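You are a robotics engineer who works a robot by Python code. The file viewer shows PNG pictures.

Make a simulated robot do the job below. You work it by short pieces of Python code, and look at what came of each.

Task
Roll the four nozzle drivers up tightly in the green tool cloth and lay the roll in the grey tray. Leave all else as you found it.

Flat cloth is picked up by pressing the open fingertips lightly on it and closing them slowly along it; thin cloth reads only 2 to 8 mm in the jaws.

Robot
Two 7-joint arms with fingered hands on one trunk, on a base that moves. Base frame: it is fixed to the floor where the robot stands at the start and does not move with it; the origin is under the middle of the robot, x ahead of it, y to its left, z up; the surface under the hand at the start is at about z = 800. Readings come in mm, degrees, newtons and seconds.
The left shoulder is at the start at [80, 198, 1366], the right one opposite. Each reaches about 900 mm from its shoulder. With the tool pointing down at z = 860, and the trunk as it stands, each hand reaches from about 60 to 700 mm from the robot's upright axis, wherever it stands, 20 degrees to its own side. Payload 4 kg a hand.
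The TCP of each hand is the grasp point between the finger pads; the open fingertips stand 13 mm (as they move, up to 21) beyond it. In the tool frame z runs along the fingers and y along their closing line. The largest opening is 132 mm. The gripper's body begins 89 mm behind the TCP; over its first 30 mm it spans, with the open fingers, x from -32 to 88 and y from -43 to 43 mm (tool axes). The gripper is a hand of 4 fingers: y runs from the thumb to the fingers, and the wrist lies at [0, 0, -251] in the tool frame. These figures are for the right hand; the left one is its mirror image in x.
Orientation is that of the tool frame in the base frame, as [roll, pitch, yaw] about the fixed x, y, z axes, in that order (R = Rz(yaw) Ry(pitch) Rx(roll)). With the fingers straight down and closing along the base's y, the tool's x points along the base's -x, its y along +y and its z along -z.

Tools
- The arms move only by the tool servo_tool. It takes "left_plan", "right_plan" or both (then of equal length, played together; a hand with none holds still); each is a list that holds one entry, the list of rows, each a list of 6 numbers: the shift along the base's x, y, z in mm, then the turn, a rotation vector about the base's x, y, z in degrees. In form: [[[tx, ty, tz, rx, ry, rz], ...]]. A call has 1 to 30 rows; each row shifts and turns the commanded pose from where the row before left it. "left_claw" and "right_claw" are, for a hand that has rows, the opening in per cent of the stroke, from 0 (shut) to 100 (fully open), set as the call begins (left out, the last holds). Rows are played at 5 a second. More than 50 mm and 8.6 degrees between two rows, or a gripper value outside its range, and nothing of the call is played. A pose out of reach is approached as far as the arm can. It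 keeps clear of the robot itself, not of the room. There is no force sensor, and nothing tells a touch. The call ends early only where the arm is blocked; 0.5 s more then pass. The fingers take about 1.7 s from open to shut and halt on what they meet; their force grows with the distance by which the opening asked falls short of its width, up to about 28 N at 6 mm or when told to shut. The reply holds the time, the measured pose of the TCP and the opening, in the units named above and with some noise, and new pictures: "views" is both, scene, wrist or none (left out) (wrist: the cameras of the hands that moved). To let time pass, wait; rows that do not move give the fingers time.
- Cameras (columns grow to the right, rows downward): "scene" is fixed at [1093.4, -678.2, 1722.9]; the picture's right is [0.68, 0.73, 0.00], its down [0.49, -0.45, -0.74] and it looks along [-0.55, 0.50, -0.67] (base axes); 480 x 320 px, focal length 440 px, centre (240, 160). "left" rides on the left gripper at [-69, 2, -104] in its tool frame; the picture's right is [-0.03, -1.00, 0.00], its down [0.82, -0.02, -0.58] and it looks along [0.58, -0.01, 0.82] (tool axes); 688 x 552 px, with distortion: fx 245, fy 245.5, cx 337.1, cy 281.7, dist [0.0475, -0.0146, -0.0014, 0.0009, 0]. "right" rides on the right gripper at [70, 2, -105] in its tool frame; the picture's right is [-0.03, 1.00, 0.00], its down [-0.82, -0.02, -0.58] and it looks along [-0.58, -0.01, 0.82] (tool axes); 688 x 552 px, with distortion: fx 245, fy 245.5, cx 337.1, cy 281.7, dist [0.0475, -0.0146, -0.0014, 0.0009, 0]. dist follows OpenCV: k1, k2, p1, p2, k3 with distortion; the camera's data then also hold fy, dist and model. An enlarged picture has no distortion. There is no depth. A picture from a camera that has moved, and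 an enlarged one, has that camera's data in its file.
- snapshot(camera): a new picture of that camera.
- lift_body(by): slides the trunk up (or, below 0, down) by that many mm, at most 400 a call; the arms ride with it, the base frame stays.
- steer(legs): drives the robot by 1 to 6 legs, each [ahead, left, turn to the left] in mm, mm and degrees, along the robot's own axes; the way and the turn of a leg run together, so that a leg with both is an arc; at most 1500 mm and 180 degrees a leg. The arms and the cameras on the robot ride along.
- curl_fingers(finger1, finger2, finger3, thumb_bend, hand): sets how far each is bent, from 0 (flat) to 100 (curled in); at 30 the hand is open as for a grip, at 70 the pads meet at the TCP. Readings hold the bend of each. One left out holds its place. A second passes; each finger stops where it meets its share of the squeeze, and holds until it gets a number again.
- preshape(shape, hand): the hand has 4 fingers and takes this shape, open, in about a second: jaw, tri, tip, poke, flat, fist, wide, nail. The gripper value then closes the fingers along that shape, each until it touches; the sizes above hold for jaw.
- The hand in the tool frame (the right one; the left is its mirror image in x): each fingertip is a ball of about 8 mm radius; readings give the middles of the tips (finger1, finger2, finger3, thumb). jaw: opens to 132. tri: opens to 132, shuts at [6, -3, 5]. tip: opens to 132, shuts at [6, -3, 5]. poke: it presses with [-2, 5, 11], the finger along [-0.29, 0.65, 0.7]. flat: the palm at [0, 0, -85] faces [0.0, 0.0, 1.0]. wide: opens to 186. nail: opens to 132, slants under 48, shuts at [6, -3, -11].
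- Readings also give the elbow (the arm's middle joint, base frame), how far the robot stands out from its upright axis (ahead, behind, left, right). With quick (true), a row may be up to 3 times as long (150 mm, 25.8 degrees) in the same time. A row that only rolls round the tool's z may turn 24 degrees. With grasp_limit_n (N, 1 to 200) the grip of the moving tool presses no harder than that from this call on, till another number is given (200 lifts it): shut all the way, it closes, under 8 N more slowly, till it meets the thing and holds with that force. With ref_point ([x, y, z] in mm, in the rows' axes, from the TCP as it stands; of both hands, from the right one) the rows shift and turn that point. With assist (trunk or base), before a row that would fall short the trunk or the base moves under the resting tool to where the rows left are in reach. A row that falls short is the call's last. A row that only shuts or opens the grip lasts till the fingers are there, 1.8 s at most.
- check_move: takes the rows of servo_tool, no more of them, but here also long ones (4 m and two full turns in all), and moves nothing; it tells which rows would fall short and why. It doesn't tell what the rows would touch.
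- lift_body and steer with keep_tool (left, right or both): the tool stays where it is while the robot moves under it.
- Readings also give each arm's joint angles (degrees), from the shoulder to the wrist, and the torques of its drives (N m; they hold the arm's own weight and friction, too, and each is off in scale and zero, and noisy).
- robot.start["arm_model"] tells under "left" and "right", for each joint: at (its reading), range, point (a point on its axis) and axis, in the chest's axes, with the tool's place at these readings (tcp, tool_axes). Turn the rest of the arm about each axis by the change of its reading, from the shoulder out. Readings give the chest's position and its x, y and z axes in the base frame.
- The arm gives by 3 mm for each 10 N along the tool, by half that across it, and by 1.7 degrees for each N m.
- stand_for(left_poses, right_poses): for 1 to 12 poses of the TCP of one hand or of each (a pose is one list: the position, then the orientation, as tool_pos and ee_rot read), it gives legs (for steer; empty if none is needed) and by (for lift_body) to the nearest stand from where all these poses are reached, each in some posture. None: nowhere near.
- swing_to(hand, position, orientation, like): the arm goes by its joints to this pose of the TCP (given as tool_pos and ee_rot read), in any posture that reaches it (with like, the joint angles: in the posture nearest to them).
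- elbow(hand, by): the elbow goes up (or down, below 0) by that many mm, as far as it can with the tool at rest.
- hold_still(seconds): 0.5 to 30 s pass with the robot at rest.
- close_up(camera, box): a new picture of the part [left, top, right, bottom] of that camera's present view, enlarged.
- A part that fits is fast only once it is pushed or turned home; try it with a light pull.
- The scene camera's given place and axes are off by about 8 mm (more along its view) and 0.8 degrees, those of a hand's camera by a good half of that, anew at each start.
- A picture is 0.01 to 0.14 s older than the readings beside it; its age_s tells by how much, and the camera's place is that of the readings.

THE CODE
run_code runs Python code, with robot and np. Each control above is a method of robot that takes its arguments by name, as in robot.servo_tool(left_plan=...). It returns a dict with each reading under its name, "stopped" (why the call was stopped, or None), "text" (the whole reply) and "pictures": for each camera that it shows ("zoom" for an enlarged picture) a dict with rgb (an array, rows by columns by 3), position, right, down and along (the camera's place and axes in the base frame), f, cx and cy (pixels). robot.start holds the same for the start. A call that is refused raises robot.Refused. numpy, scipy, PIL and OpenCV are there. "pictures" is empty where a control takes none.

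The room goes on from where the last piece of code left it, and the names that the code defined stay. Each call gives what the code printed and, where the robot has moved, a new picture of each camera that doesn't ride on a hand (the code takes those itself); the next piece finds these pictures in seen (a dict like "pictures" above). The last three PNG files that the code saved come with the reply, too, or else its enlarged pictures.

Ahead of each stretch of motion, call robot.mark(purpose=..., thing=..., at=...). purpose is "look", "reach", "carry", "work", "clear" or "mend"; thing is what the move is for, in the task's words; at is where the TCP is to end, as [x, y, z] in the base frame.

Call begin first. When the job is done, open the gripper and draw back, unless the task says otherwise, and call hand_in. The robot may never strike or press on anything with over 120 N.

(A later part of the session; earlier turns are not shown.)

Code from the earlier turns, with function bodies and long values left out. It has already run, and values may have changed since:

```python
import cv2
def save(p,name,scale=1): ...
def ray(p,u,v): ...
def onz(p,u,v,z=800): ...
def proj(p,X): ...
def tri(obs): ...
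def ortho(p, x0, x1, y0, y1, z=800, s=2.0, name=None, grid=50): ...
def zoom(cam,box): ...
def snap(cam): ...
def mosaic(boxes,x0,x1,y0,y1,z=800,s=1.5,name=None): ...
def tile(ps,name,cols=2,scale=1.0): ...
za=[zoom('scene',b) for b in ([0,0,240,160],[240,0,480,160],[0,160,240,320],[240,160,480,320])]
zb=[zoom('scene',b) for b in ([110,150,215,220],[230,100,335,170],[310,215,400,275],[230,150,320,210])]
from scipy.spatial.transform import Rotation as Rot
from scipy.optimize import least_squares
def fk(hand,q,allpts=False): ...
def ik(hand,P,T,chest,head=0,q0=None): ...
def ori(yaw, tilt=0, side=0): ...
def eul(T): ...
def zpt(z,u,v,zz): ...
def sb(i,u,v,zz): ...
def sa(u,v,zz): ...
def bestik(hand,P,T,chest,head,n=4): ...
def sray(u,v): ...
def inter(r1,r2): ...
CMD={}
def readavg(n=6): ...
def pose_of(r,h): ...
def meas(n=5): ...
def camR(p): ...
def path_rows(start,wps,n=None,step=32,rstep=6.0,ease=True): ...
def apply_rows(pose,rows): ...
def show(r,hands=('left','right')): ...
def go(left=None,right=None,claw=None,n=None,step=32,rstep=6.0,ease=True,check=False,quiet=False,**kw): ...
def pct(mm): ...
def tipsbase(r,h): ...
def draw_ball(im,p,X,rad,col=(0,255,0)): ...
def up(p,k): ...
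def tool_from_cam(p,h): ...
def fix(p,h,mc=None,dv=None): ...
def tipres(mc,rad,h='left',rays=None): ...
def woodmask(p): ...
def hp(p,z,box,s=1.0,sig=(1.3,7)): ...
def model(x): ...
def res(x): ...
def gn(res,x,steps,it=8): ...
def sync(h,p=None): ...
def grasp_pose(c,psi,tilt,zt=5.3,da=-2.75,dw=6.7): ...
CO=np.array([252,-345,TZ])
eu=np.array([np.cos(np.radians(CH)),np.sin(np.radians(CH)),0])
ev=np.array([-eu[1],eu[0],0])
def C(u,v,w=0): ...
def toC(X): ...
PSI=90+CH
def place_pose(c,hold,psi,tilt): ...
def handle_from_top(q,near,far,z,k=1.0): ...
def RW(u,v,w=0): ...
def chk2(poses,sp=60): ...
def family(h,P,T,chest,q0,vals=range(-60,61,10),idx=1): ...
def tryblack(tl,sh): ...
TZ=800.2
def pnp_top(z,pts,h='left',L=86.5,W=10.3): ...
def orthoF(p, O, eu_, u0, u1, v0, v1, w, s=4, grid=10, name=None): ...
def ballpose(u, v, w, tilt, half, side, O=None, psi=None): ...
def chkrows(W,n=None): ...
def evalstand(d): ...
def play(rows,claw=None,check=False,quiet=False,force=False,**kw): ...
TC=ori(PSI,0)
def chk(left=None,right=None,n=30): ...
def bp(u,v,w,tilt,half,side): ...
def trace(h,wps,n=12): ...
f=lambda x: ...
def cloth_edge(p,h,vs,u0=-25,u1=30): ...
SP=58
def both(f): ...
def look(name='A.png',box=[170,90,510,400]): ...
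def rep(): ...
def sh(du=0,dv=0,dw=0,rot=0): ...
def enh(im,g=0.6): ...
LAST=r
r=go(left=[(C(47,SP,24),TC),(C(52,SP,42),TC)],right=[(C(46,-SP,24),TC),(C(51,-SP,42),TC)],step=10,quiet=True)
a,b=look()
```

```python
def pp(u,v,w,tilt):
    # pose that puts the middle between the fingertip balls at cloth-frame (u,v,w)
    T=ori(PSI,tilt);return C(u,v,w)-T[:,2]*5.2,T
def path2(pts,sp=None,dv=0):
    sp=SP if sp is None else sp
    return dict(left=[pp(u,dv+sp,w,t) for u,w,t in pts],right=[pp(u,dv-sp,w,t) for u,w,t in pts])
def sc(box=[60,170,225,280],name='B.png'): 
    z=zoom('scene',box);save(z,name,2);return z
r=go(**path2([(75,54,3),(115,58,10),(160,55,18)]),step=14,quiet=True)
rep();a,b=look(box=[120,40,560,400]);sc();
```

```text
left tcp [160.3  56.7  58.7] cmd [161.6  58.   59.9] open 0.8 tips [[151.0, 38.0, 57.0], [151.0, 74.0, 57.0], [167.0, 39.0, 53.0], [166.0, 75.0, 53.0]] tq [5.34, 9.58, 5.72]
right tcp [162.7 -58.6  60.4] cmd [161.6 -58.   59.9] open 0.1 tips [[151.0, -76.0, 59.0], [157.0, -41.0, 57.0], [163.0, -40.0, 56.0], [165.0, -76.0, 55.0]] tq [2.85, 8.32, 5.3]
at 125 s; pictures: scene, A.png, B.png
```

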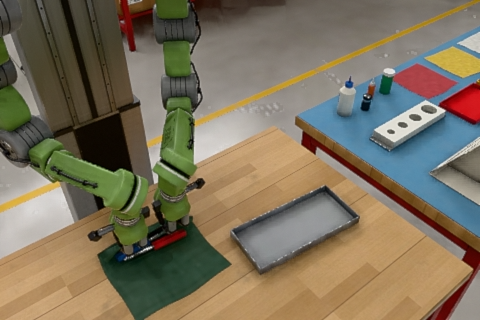

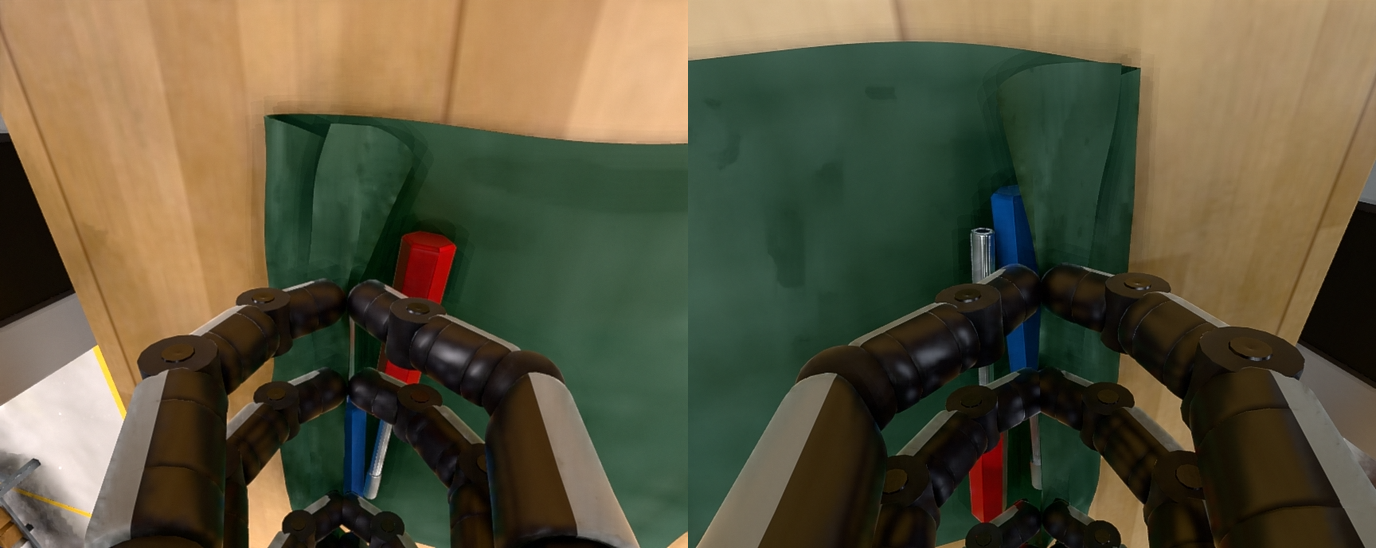

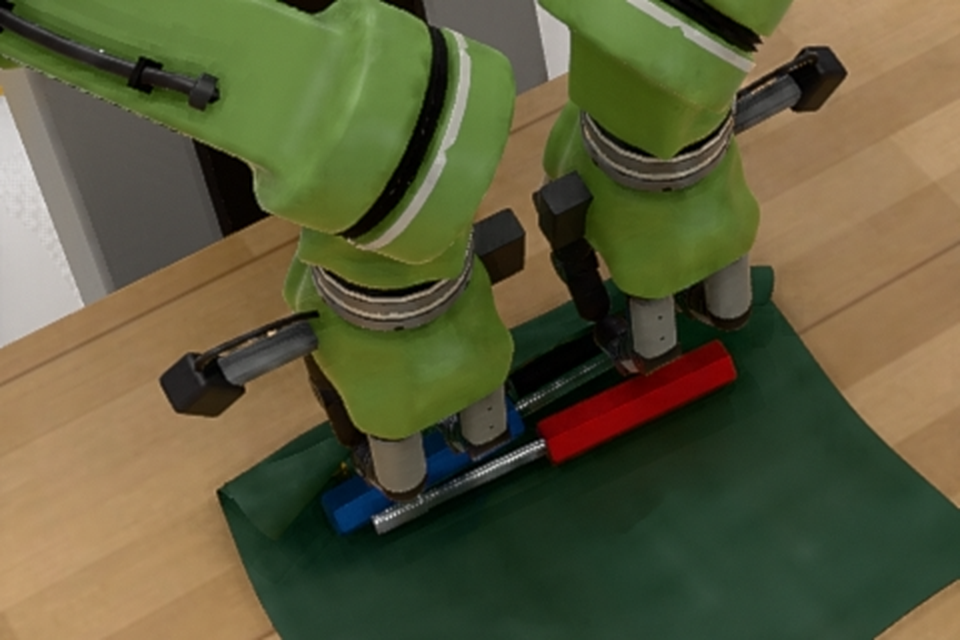

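```python
r=go(**path2([(195,47,27),(222,34,35)]),step=12,quiet=True)
rep();a,b=look(box=[120,40,560,400]);sc([70,190,235,300]);
def orth2(name='C.png',u0=80,u1=360,w=12,s=2.0):
    L=snap('left');R=snap('right')
    tile([orthoF(fix(L,'left'),CO,eu,u0,u1,-160,160,w,s=s,grid=25),orthoF(fix(R,'right'),CO,eu,u0,u1,-160,160,w,s=s,grid=25)],name)
    return L,R
orth2();
```

```text
left tcp [222.9  57.6  37.1] cmd [225.   58.   38.3] open 0.8 tips [[214.0, 39.0, 38.0], [214.0, 75.0, 39.0], [227.0, 40.0, 29.0], [226.0, 76.0, 30.0]] tq [10.78, 10.53, 5.28]
right tcp [227.  -57.4  39.2] cmd [225.  -58.   38.3] open 0.1 tips [[215.0, -75.0, 41.0], [220.0, -40.0, 38.0], [228.0, -75.0, 33.0], [226.0, -39.0, 34.0]] tq [9.2, 10.97, 4.85]
at 131 s; pictures: scene, A.png, B.png, C.png
```

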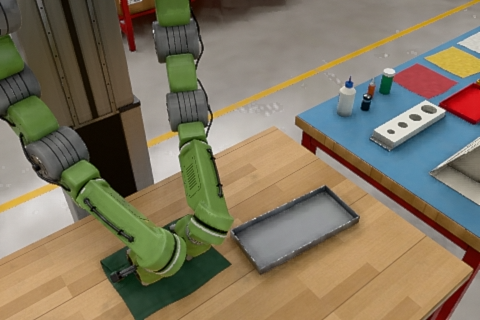

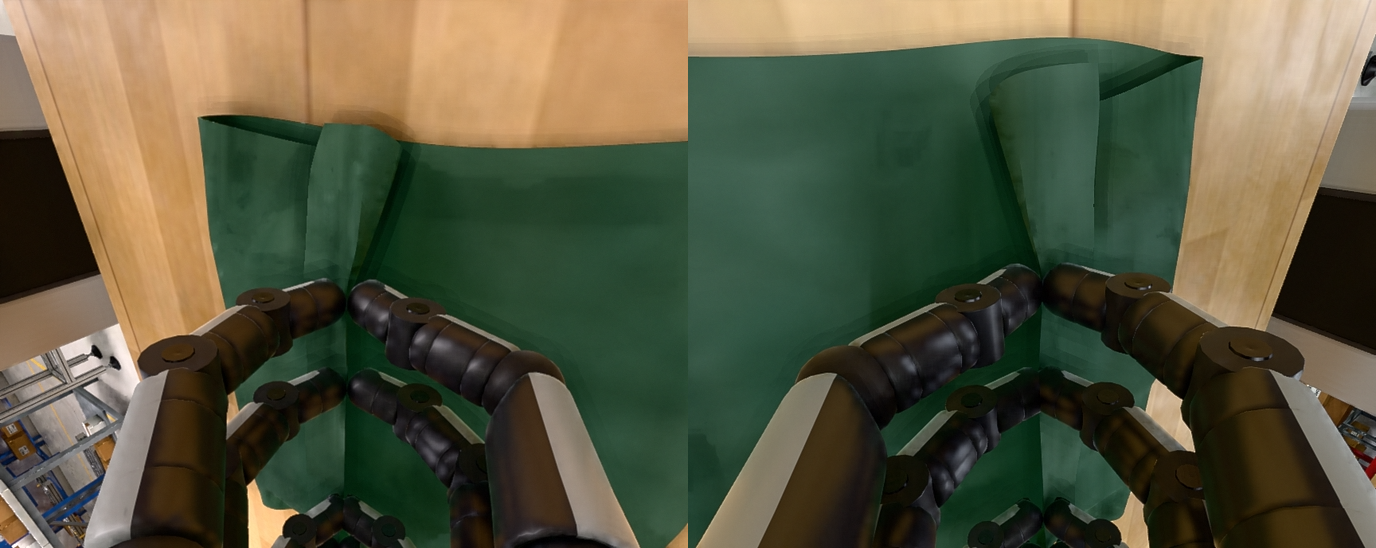

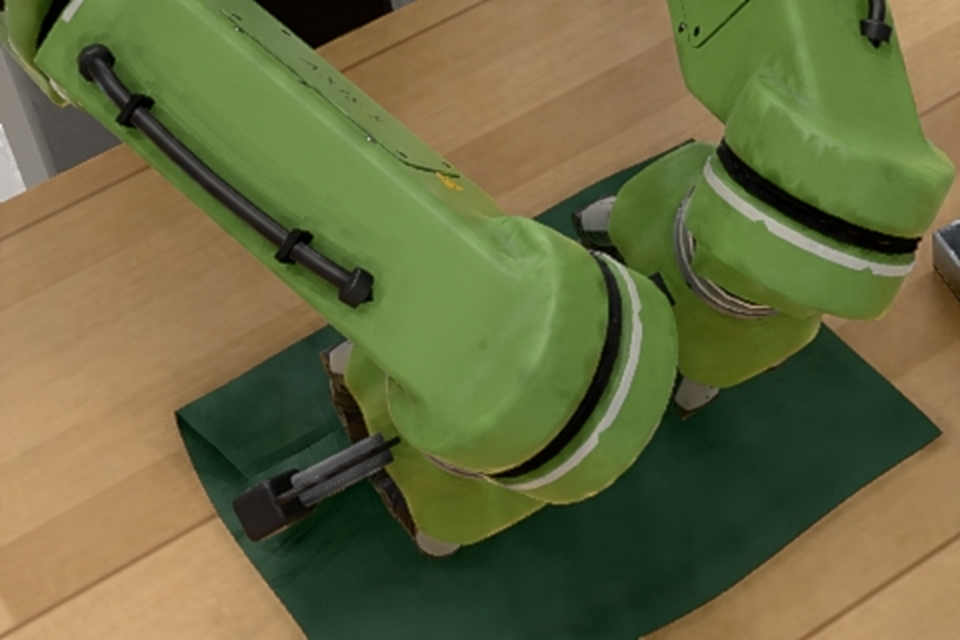

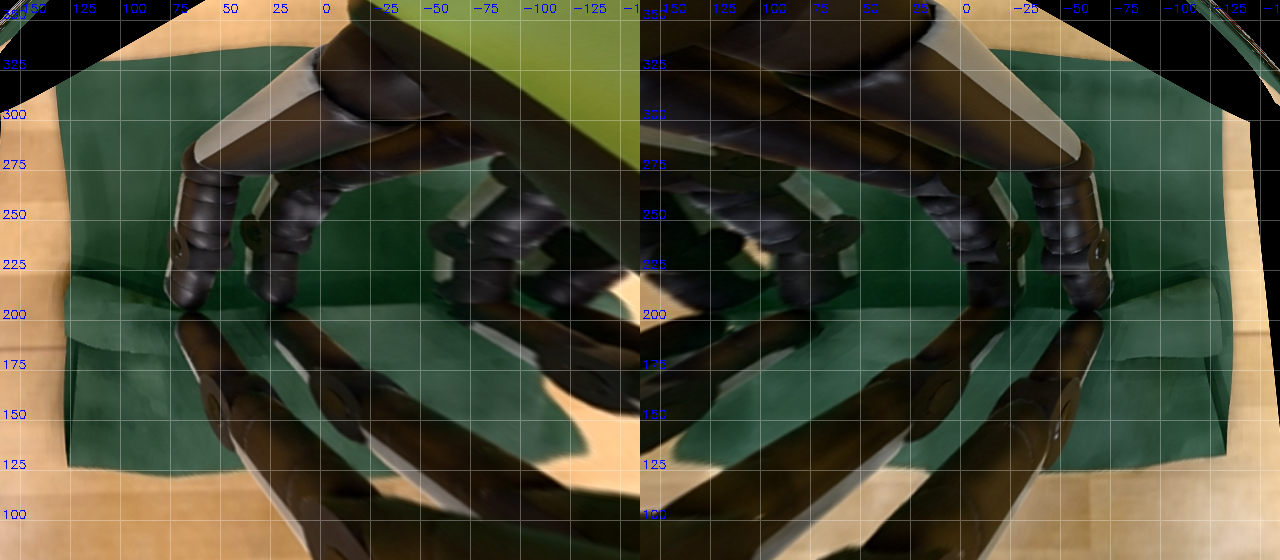

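```python
sync('left');sync('right')
robot.mark(purpose='work',thing='green tool cloth (tuck it tight round the drivers)',at=[float(v) for v in C(205,SP,20)])
r=go(**path2([(229,27,32),(229,16.5,27),(218,15.5,27),(208,15.5,27)]),step=7,quiet=True)
rep();a,b=look(box=[120,40,560,400]);sc([70,190,235,300]);L,R=orth2()
```

```text
left sync by [-1.1  1.5 -0.1]
right sync by [2.3 0.2 0.2]
left tcp [211.3  54.6  19.2] cmd [210.4  58.   20.1] open 0.8 tips [[202.0, 36.0, 19.0], [202.0, 72.0, 19.0], [217.0, 37.0, 12.0], [216.0, 73.0, 12.0]] tq [9.25, 9.69, 4.51]
right tcp [208.1 -58.1  19.6] cmd [210.4 -58.   20.1] open 0.1 tips [[196.0, -76.0, 20.0], [202.0, -41.0, 17.0], [210.0, -76.0, 13.0], [208.0, -40.0, 15.0]] tq [7.41, 9.74, 4.68]
at 133 s; pictures: scene, A.png, B.png, C.png
```

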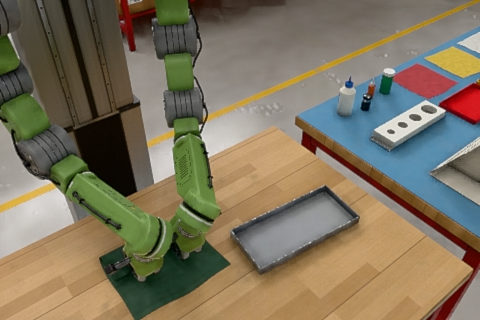

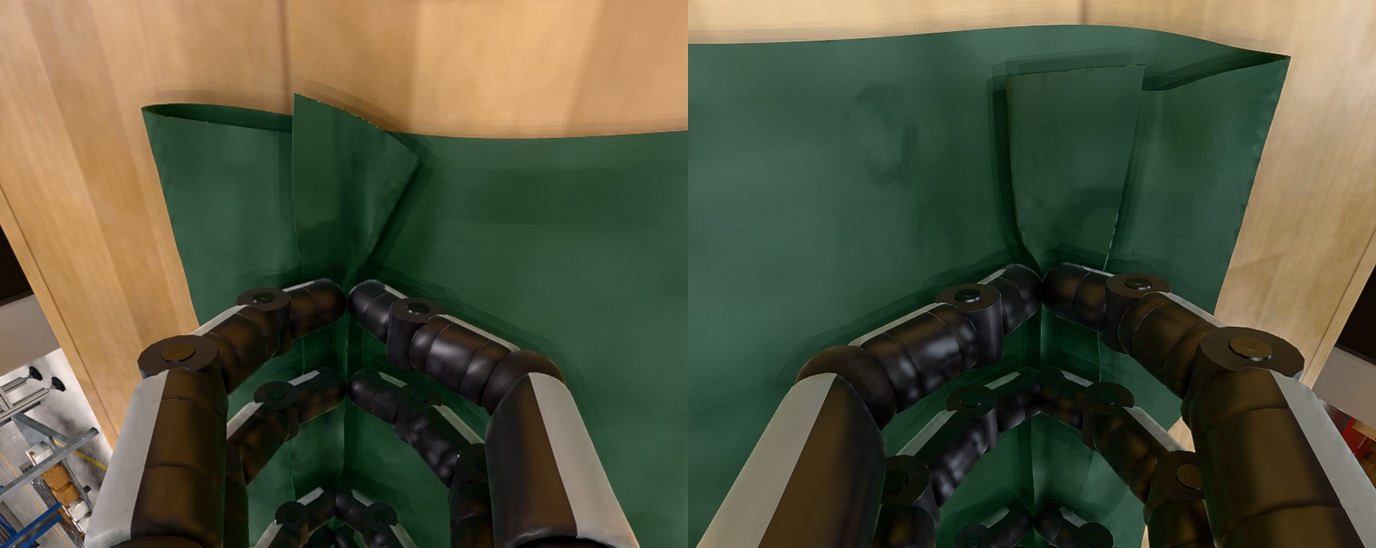

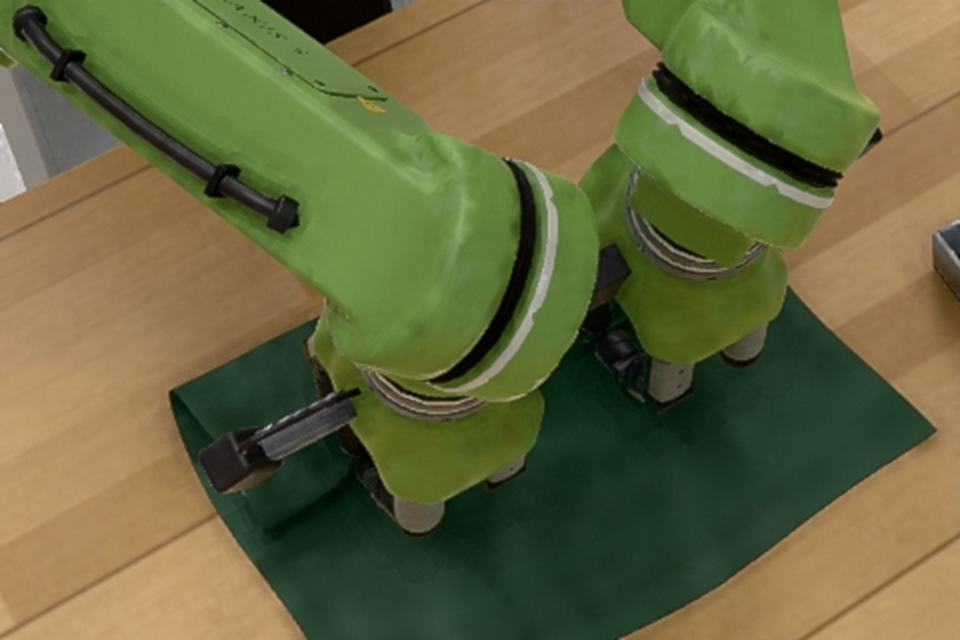

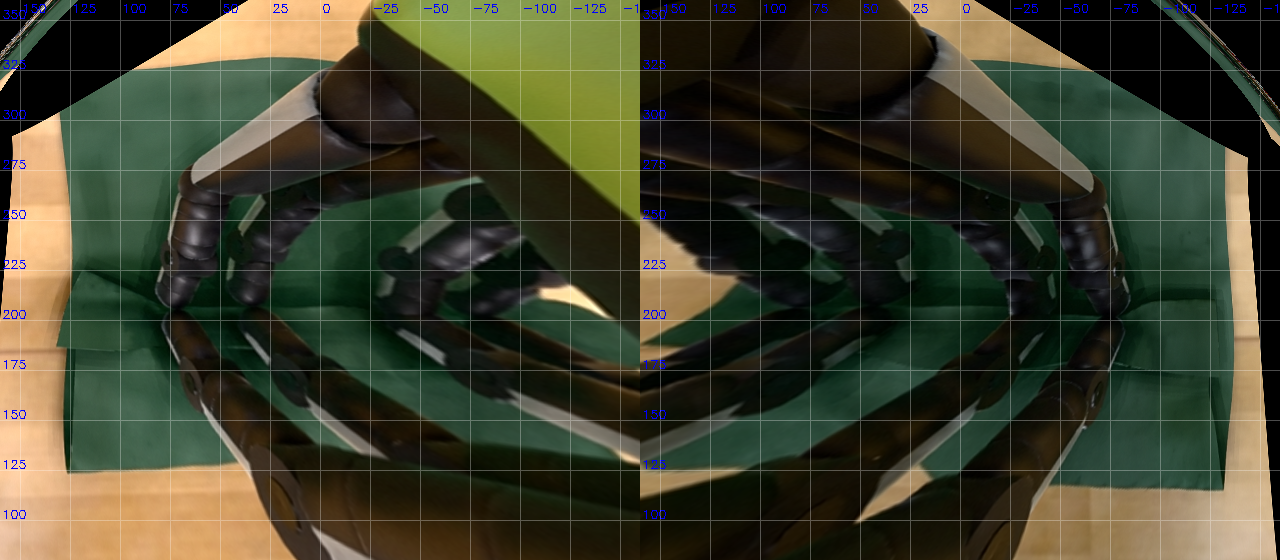

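```python
s=1.4
def sa_(u,v):
    u/=s;v/=s;i=int(u//480)+2*int(v//320);return za[i],u%480,v%320
def sb_(i,u,v): return zb[i],u/s-480*(i%2),v/s-320*(i//2)
cal=[(sa_(649,742),[600,-249,801.4]),(sa_(465,526),C(-8,133,1.2)),(sa_(230,640),C(-6,-131,1.2)),
(sb_(2,152,770),[755,-57,809.5]),(sb_(2,515,561),[785.5,111,809.5]),(sb_(3,1108,605),[459.6,103.5,809.5]),(sb_(3,766,768),[434.4,-65,809.5]),(sb_(3,932,690),[446.5,16,809.5]),
(sb_(3,1293,592),[508.3,166.5,809.5]),(sb_(0,645,120),[293.5,-67.5,809.5]),(sa_(1004,621),[727.4,98.3,800.2])]
def fixS(p,x=None):
    x=SC if x is None else x
    q=dict(p);q['position']=p['position']+x[:3];R=Rot.from_rotvec(np.radians(x[3:])).as_matrix()@camR(p);q['right'],q['down'],q['along']=R.T;return q
def f(x):
    out=[]
    for (p,u,v),X in cal: out+=list((onz(fixS(p,x),u,v,X[2])-X)[:2]/2)
    return np.r_[out,x[:3]/9,x[3:]/0.7]
s_=least_squares(f,np.zeros(6));SC=s_.x;print(np.round(SC,2),np.round(s_.fun[:-6]*2,1))
zs=zoom('scene',[85,240,165,293]);zr=zoom('right',[360,30,600,220]);zl=zoom('left',[150,70,390,260])
tile([enh(zr['rgb'],.7),enh(zl['rgb'],.7),cv2.resize(enh(zs['rgb'],.7),None,fx=1.4,fy=1.4)],'A.png')
tile([enh(L['rgb'],.7),enh(R['rgb'],.7)],'B.png')
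```

```text
[6.59 1.71 7.11 0.38 0.76 0.35] [-2.5 -2.   0.8 -1.4  0.8  1.7 -0.1 -0.3 -0.  -0.8  1.8 -0.1  0.6  0.6
  1.4 -1.6 -0.3 -0.9 -2.5  1.3 -0.2  3.5]
at 133 s; pictures: A.png, B.png
```

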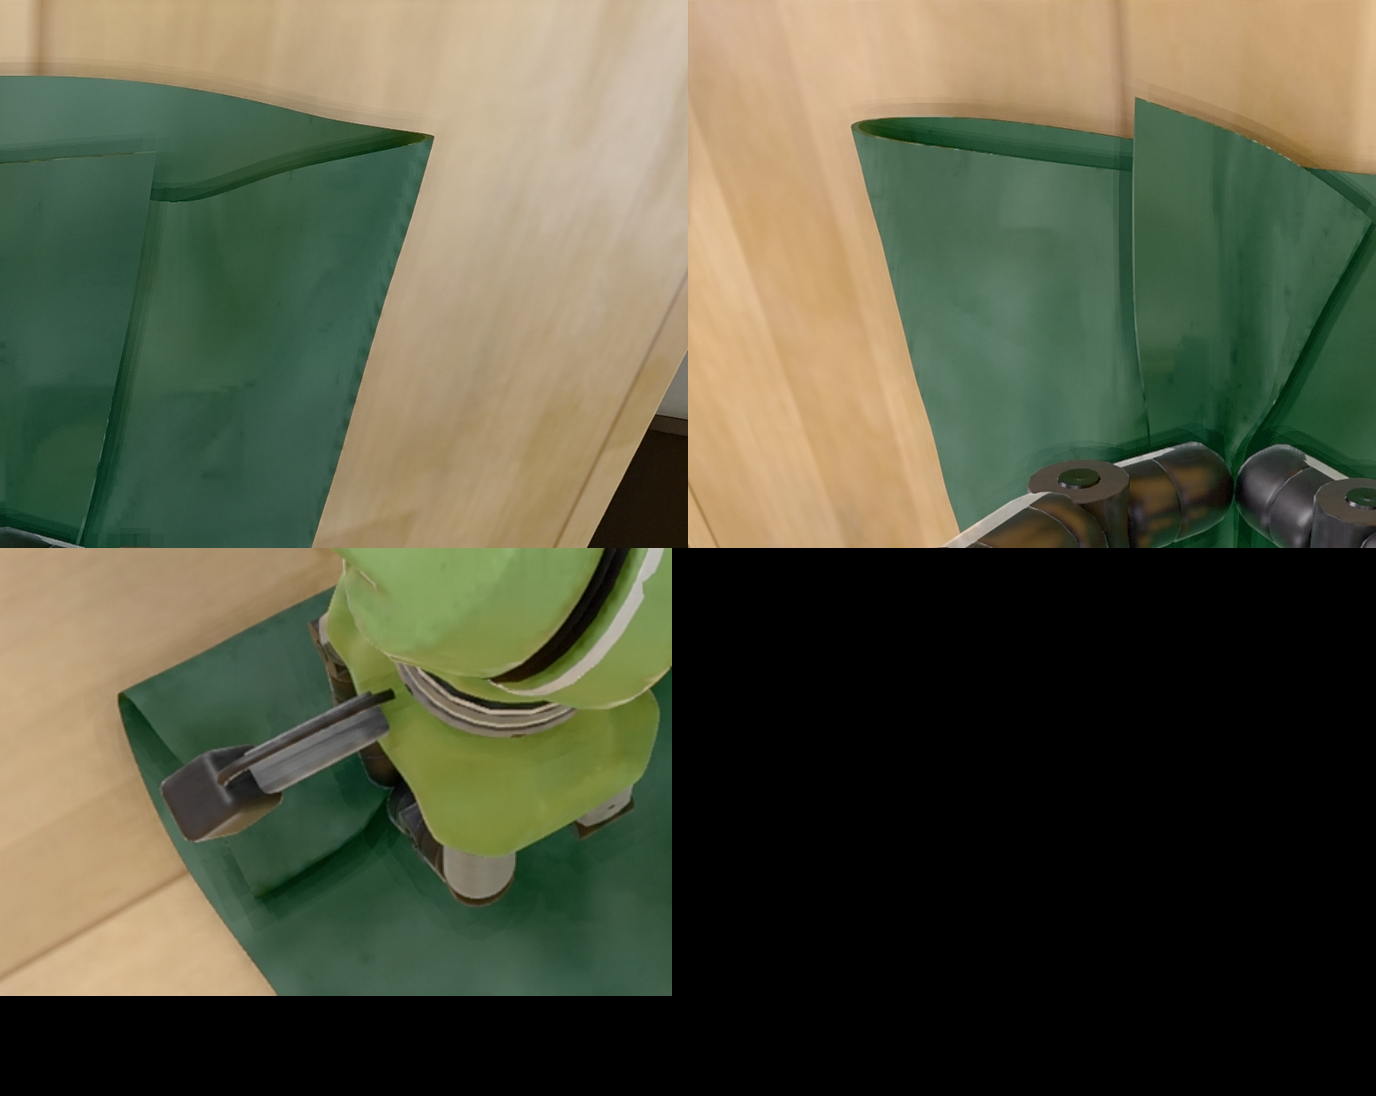

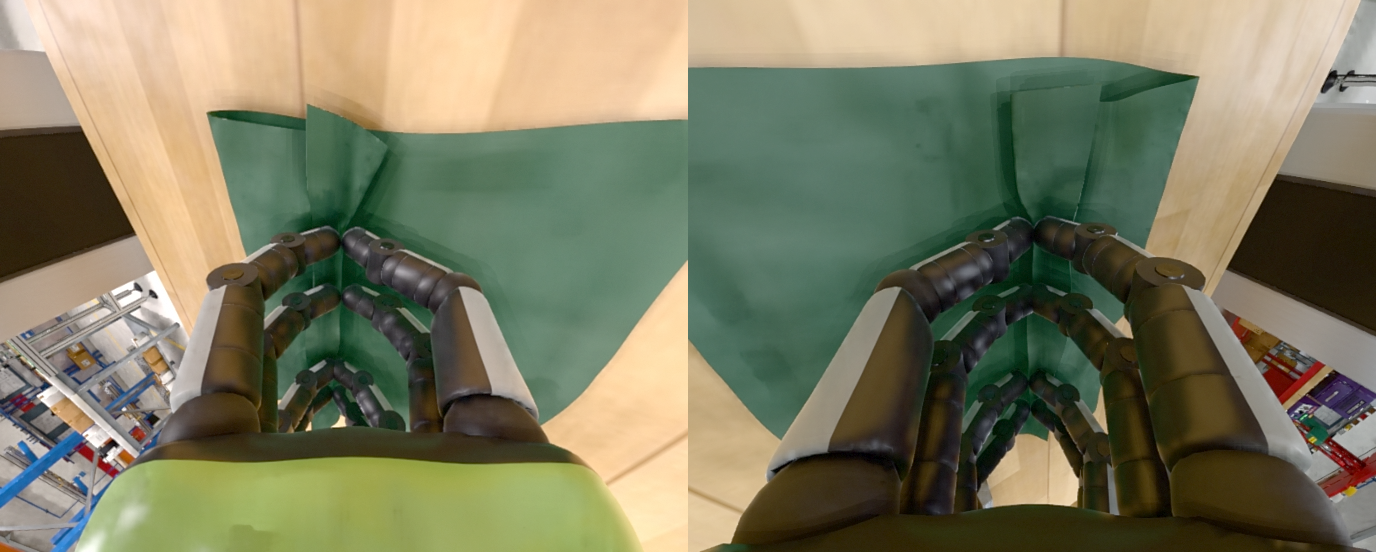

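```python
X,e=tri([(fix(zr,'right'),432,137),(fixS(zs),120/1.4,(695-548)/1.4)]);print(np.round(toC(X),1),e)
def tang(q,u,v):
    o,d=ray(q,u,v);o=toC(o);d=np.array([d@eu,d@ev,d[2]])
    return [np.round((o+d*(w-o[2])/d[2])[:2],0).tolist() for w in (10,20,30,40)]
print('cam',np.round(toC(fix(zr,'right')['position'])),np.round(toC(fix(zl,'left')['position'])),np.round(toC(fixS(zs)['position'])))
print('R',tang(fix(zr,'right'),432,137),tang(fix(zr,'right'),312,547))
print('L',tang(fix(zl,'left'),852-688,125),tang(fix(zl,'left'),957-688,527))
print('S',tang(fixS(zs),120/1.4,147/1.4),tang(fixS(zs),335/1.4,39/1.4))
print('far corner',np.round(toC(onz(fixS(zoom('scene',[70,190,235,300])),935/2,430/2,TZ+1.2)),1))
```

```text
[ 128.2 -131.3   20.7] [np.float64(0.6397982776858143), np.float64(0.6397982776856818)]
cam [ 254. -124.  109.] [259. 132. 123.] [ 878. -241.  930.]
R [[112.0, -132.0], [127.0, -131.0], [141.0, -130.0], [156.0, -129.0]] [[113.0, -62.0], [127.0, -68.0], [142.0, -74.0], [156.0, -81.0]]
L [[122.0, 126.0], [134.0, 127.0], [146.0, 127.0], [158.0, 128.0]] [[126.0, 40.0], [138.0, 48.0], [150.0, 57.0], [161.0, 65.0]]
S [[120.0, -131.0], [128.0, -132.0], [136.0, -133.0], [144.0, -134.0]] [[121.0, -61.0], [129.0, -63.0], [138.0, -65.0], [146.0, -67.0]]
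far corner [329.5 129.3   1.2]
at 133 s; pictures: 430_zoom.png
```

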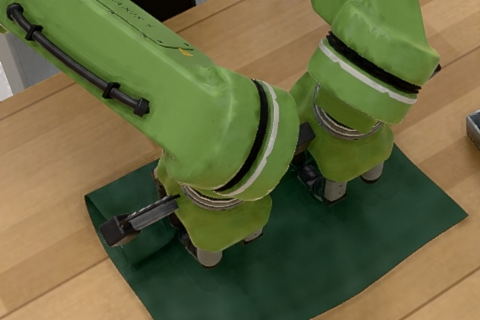

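```python
sync('left');sync('right')
def rows_through(h,poses):
    cur=CMD[h];rows=[]
    for P,T in poses:
        rows.append(list(P-cur[0])+list(np.degrees(Rot.from_matrix(T@cur[1].T).as_rotvec())));cur=(P,T)
    return rows
def play2(pts,claw=None,hands=('left','right'),dv=0,**kw):
    rows={h:rows_through(h,[pp(u,dv+(SP if h=='left' else -SP),w,t) for u,w,t in (pts[h] if isinstance(pts,dict) else pts)]) for h in hands}
    return play(rows,claw=None if claw is None else {h:pct(claw) for h in hands},quiet=True,**kw)
robot.mark(purpose='reach',thing='drivers in the green tool cloth',at=[float(v) for v in C(166,SP,20)])
r=play2([(213,20,24),(215,31,18),(210,44,11),(196,54,5),(178,56,1),(168,52,0)],claw=94)
rep();a,b=look(box=[120,40,560,400]);zs=sc([70,190,235,300]);L,R=orth2()
```

```text
left sync by [ 0.8 -2.3  0.2]
right sync by [-1.6 -0.1 -0.2]
left tcp [166.3  58.1  56.9] cmd [168.   58.   57.2] open 92.5 tips [[113.0, 41.0, 51.0], [112.0, 77.0, 51.0], [220.0, 40.0, 51.0], [221.0, 76.0, 51.0]] tq [3.75, 8.12, 5.36]
right tcp [168.3 -57.9  57.1] cmd [168.  -58.   57.2] open 93.7 tips [[114.0, -76.0, 52.0], [112.0, -40.0, 52.0], [224.0, -76.0, 51.0], [224.0, -40.0, 52.0]] tq [0.22, 7.83, 5.87]
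at 134 s; pictures: scene, A.png, B.png, C.png
```

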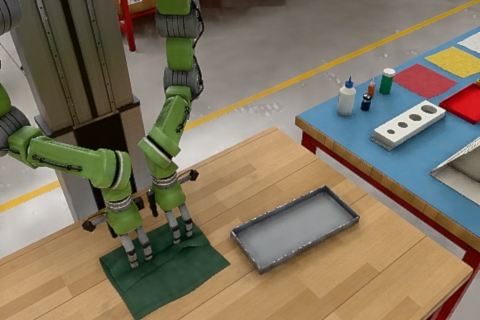

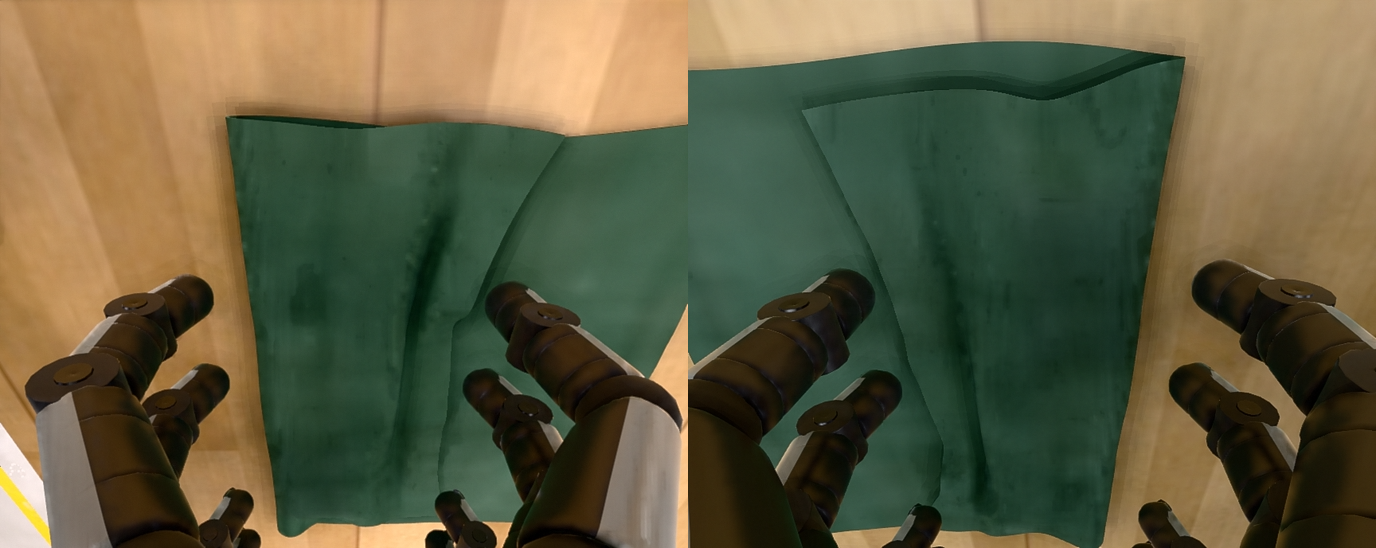

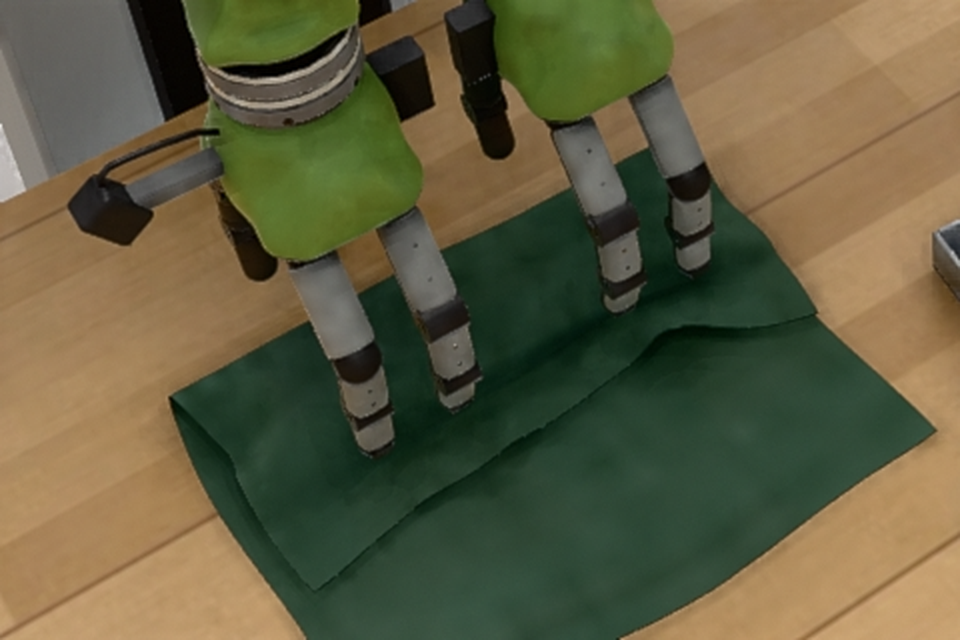

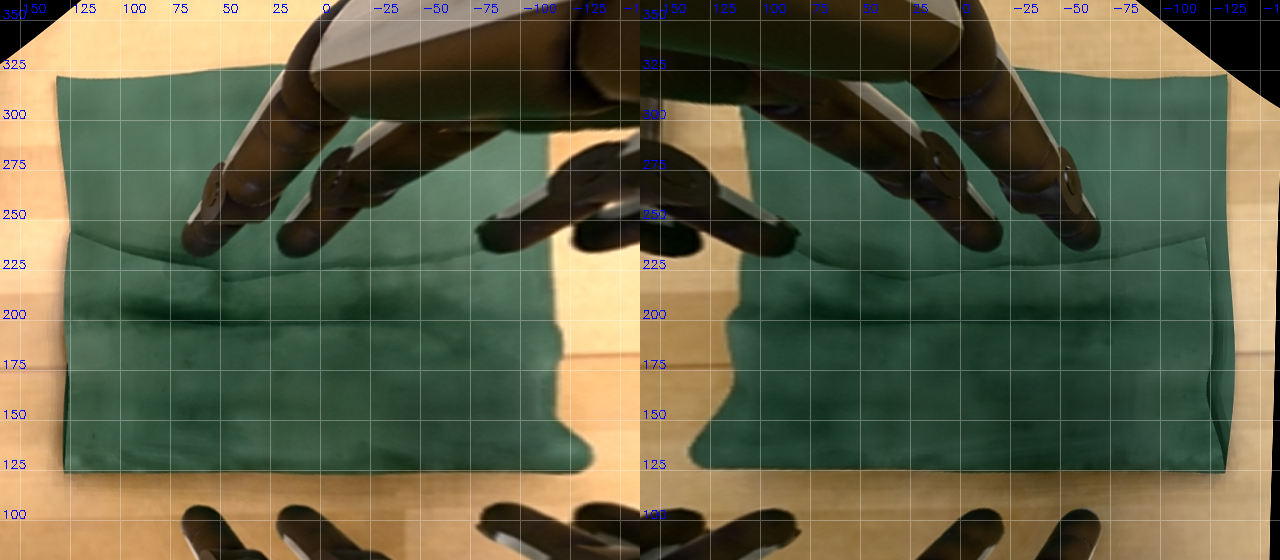

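```python
sync('left',L);sync('right',R)
r=play2([(165,40,0),(162,27,0),(161,17,0),(161,13,0)],claw=82)
rep();a,b=look(box=[120,40,560,400]);
```

```text
left sync by [-0.4  1.5  0.8]
right sync by [ 1.4 -0.3  0.2]
left tcp [161.8  59.4  17.3] cmd [161.   58.   18.2] open 80.1 tips [[114.0, 42.0, 12.0], [115.0, 77.0, 11.0], [209.0, 41.0, 11.0], [210.0, 76.0, 11.0]] tq [2.52, 8.13, 6.07]
right tcp [158.2 -57.1  19.2] cmd [161.  -58.   18.2] open 81.3 tips [[110.0, -75.0, 13.0], [109.0, -39.0, 14.0], [207.0, -75.0, 14.0], [206.0, -39.0, 14.0]] tq [0.09, 7.59, 5.54]
at 136 s; pictures: scene, A.png
```

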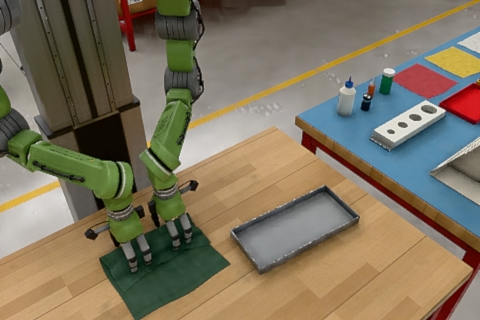

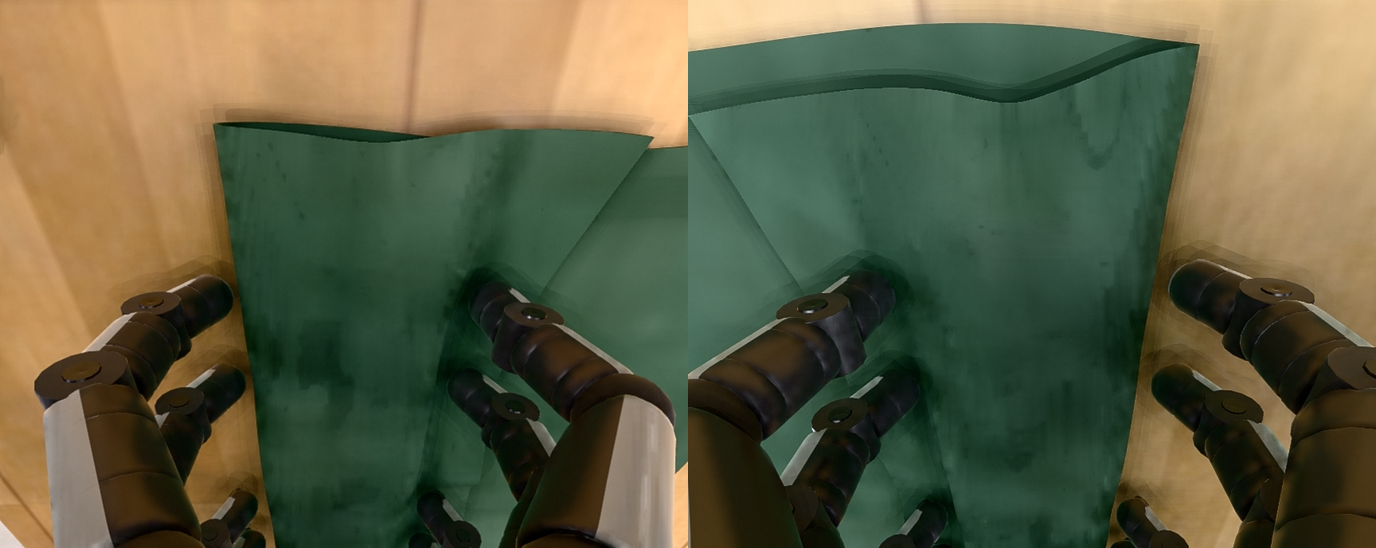

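```python
robot.mark(purpose='work',thing='drivers in the green tool cloth (squeeze into a bundle)',at=[float(v) for v in C(151,SP,19)])
r=play({'left':[sh(-4,0,1.5),sh(-4),sh(-2),sh(),sh()],'right':[sh(-2),sh(-4),sh(-2),sh(),sh()]},claw={'left':pct(42),'right':pct(42)},grasp_limit_n=20,quiet=True)
rep();a,b=look(box=[120,40,560,400]);zs=sc([70,190,235,300]);L,R=orth2()
```

```text
left tcp [149.6  55.7  19.8] cmd [151.   58.   19.7] open 42.7 tips [[120.0, 37.0, 13.0], [120.0, 74.0, 14.0], [179.0, 38.0, 15.0], [178.0, 74.0, 14.0]] tq [2.6, 7.64, 5.68]
right tcp [149.8 -57.4  18.1] cmd [153.  -58.   18.2] open 43.2 tips [[120.0, -76.0, 13.0], [119.0, -39.0, 13.0], [179.0, -75.0, 13.0], [180.0, -39.0, 13.0]] tq [0.1, 6.96, 5.77]
at 138 s; pictures: scene, A.png, B.png, C.png
```

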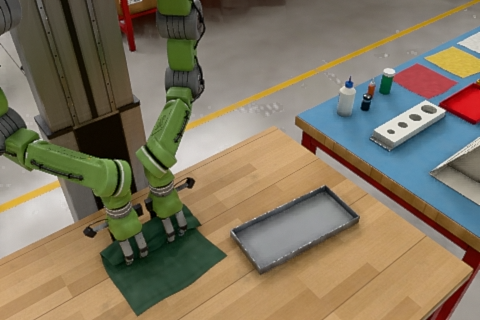

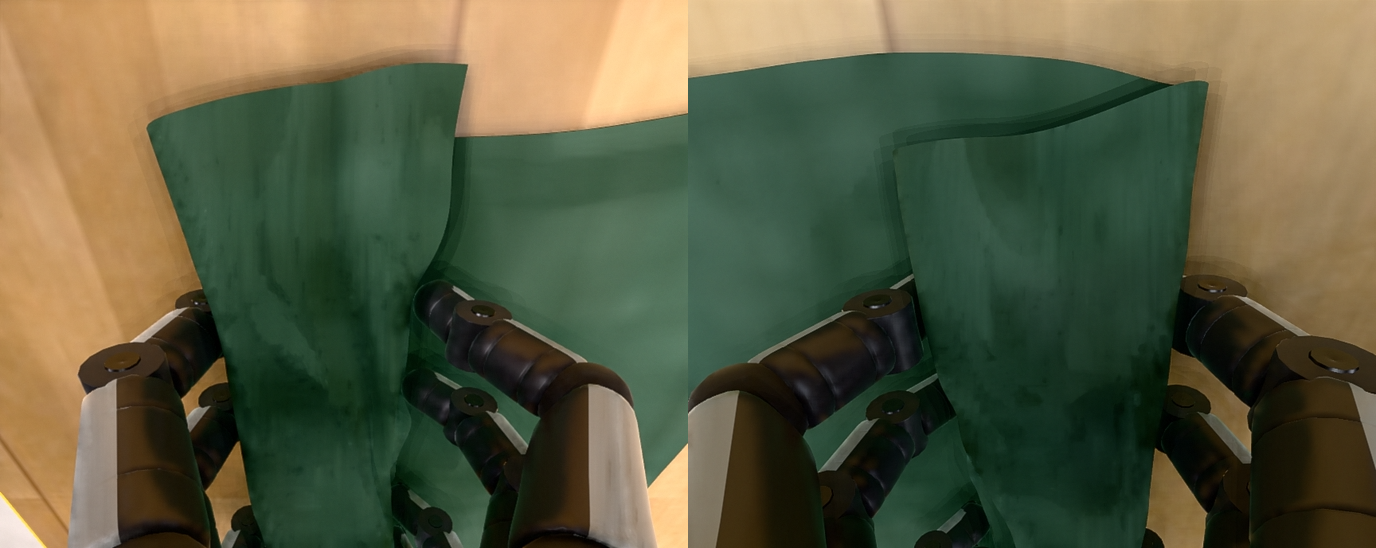

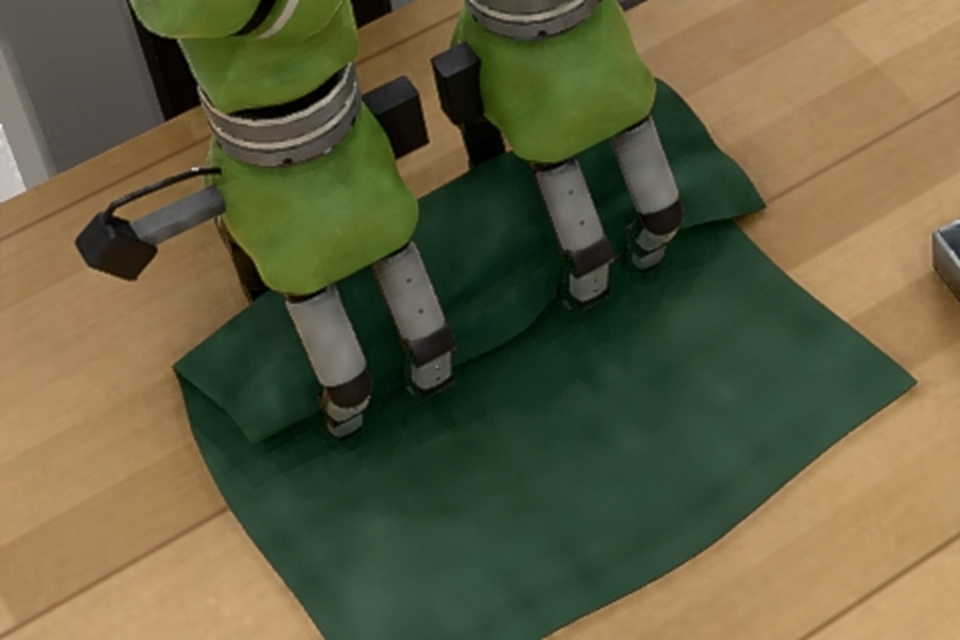

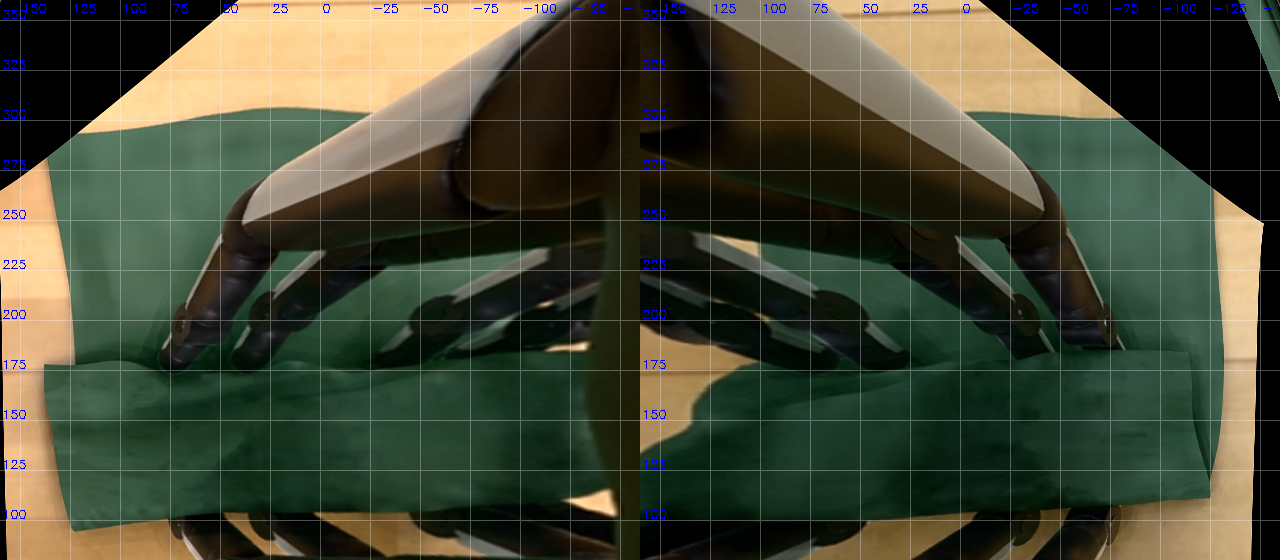

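```python
def T3(*obs):
    X,e=tri(list(obs));return np.round(toC(X),1),np.round(e[0],1)
S=fixS(zs);A_=fix(a,'left');B_=fix(b,'right')
print('R corner',T3((B_,897-688,150),(S,255/2,443/2)),'R apex',T3((B_,1207-688,82),(S,174/2,370/2)))
print('L corner',T3((A_,467,65),(S,765/2,206/2)),'L apex',T3((A_,147,128),(S,660/2,80/2)))
z1=zoom('scene',[90,238,150,278]);z2=zoom('scene',[150,200,210,240]);z3=zoom('left',[230,250,450,430]);z4=zoom('right',[230,250,450,430])
tile([cv2.resize(enh(z1['rgb'],.6),(688,459)),cv2.resize(enh(z2['rgb'],.6),(688,459)),enh(z3['rgb'],.6),enh(z4['rgb'],.6)],'A.png')
tile([enh(L['rgb'],.7),enh(R['rgb'],.7)],'B.png')
print(LAST['left_fingertips'],LAST['right_fingertips'])
```

```text
R corner (array([ 178.7, -114.5,   25.6]), np.float64(0.3)) R apex (array([ 111.2, -124.9,   11.8]), np.float64(0.0))
L corner (array([180.3, 138.1,   2.7]), np.float64(0.5)) L apex (array([105.8, 125.6,  33.8]), np.float64(2.2))
[[-18.0, 30.0, 5.8], [18.4, 29.6, 6.5], [18.1, -29.9, 4.8], [-17.9, -28.4, 5.7]] [[18.2, 30.3, 5.0], [-18.4, 30.9, 5.1], [-18.2, -29.8, 4.9], [17.4, -29.1, 5.2]]
at 138 s; pictures: A.png, B.png
```

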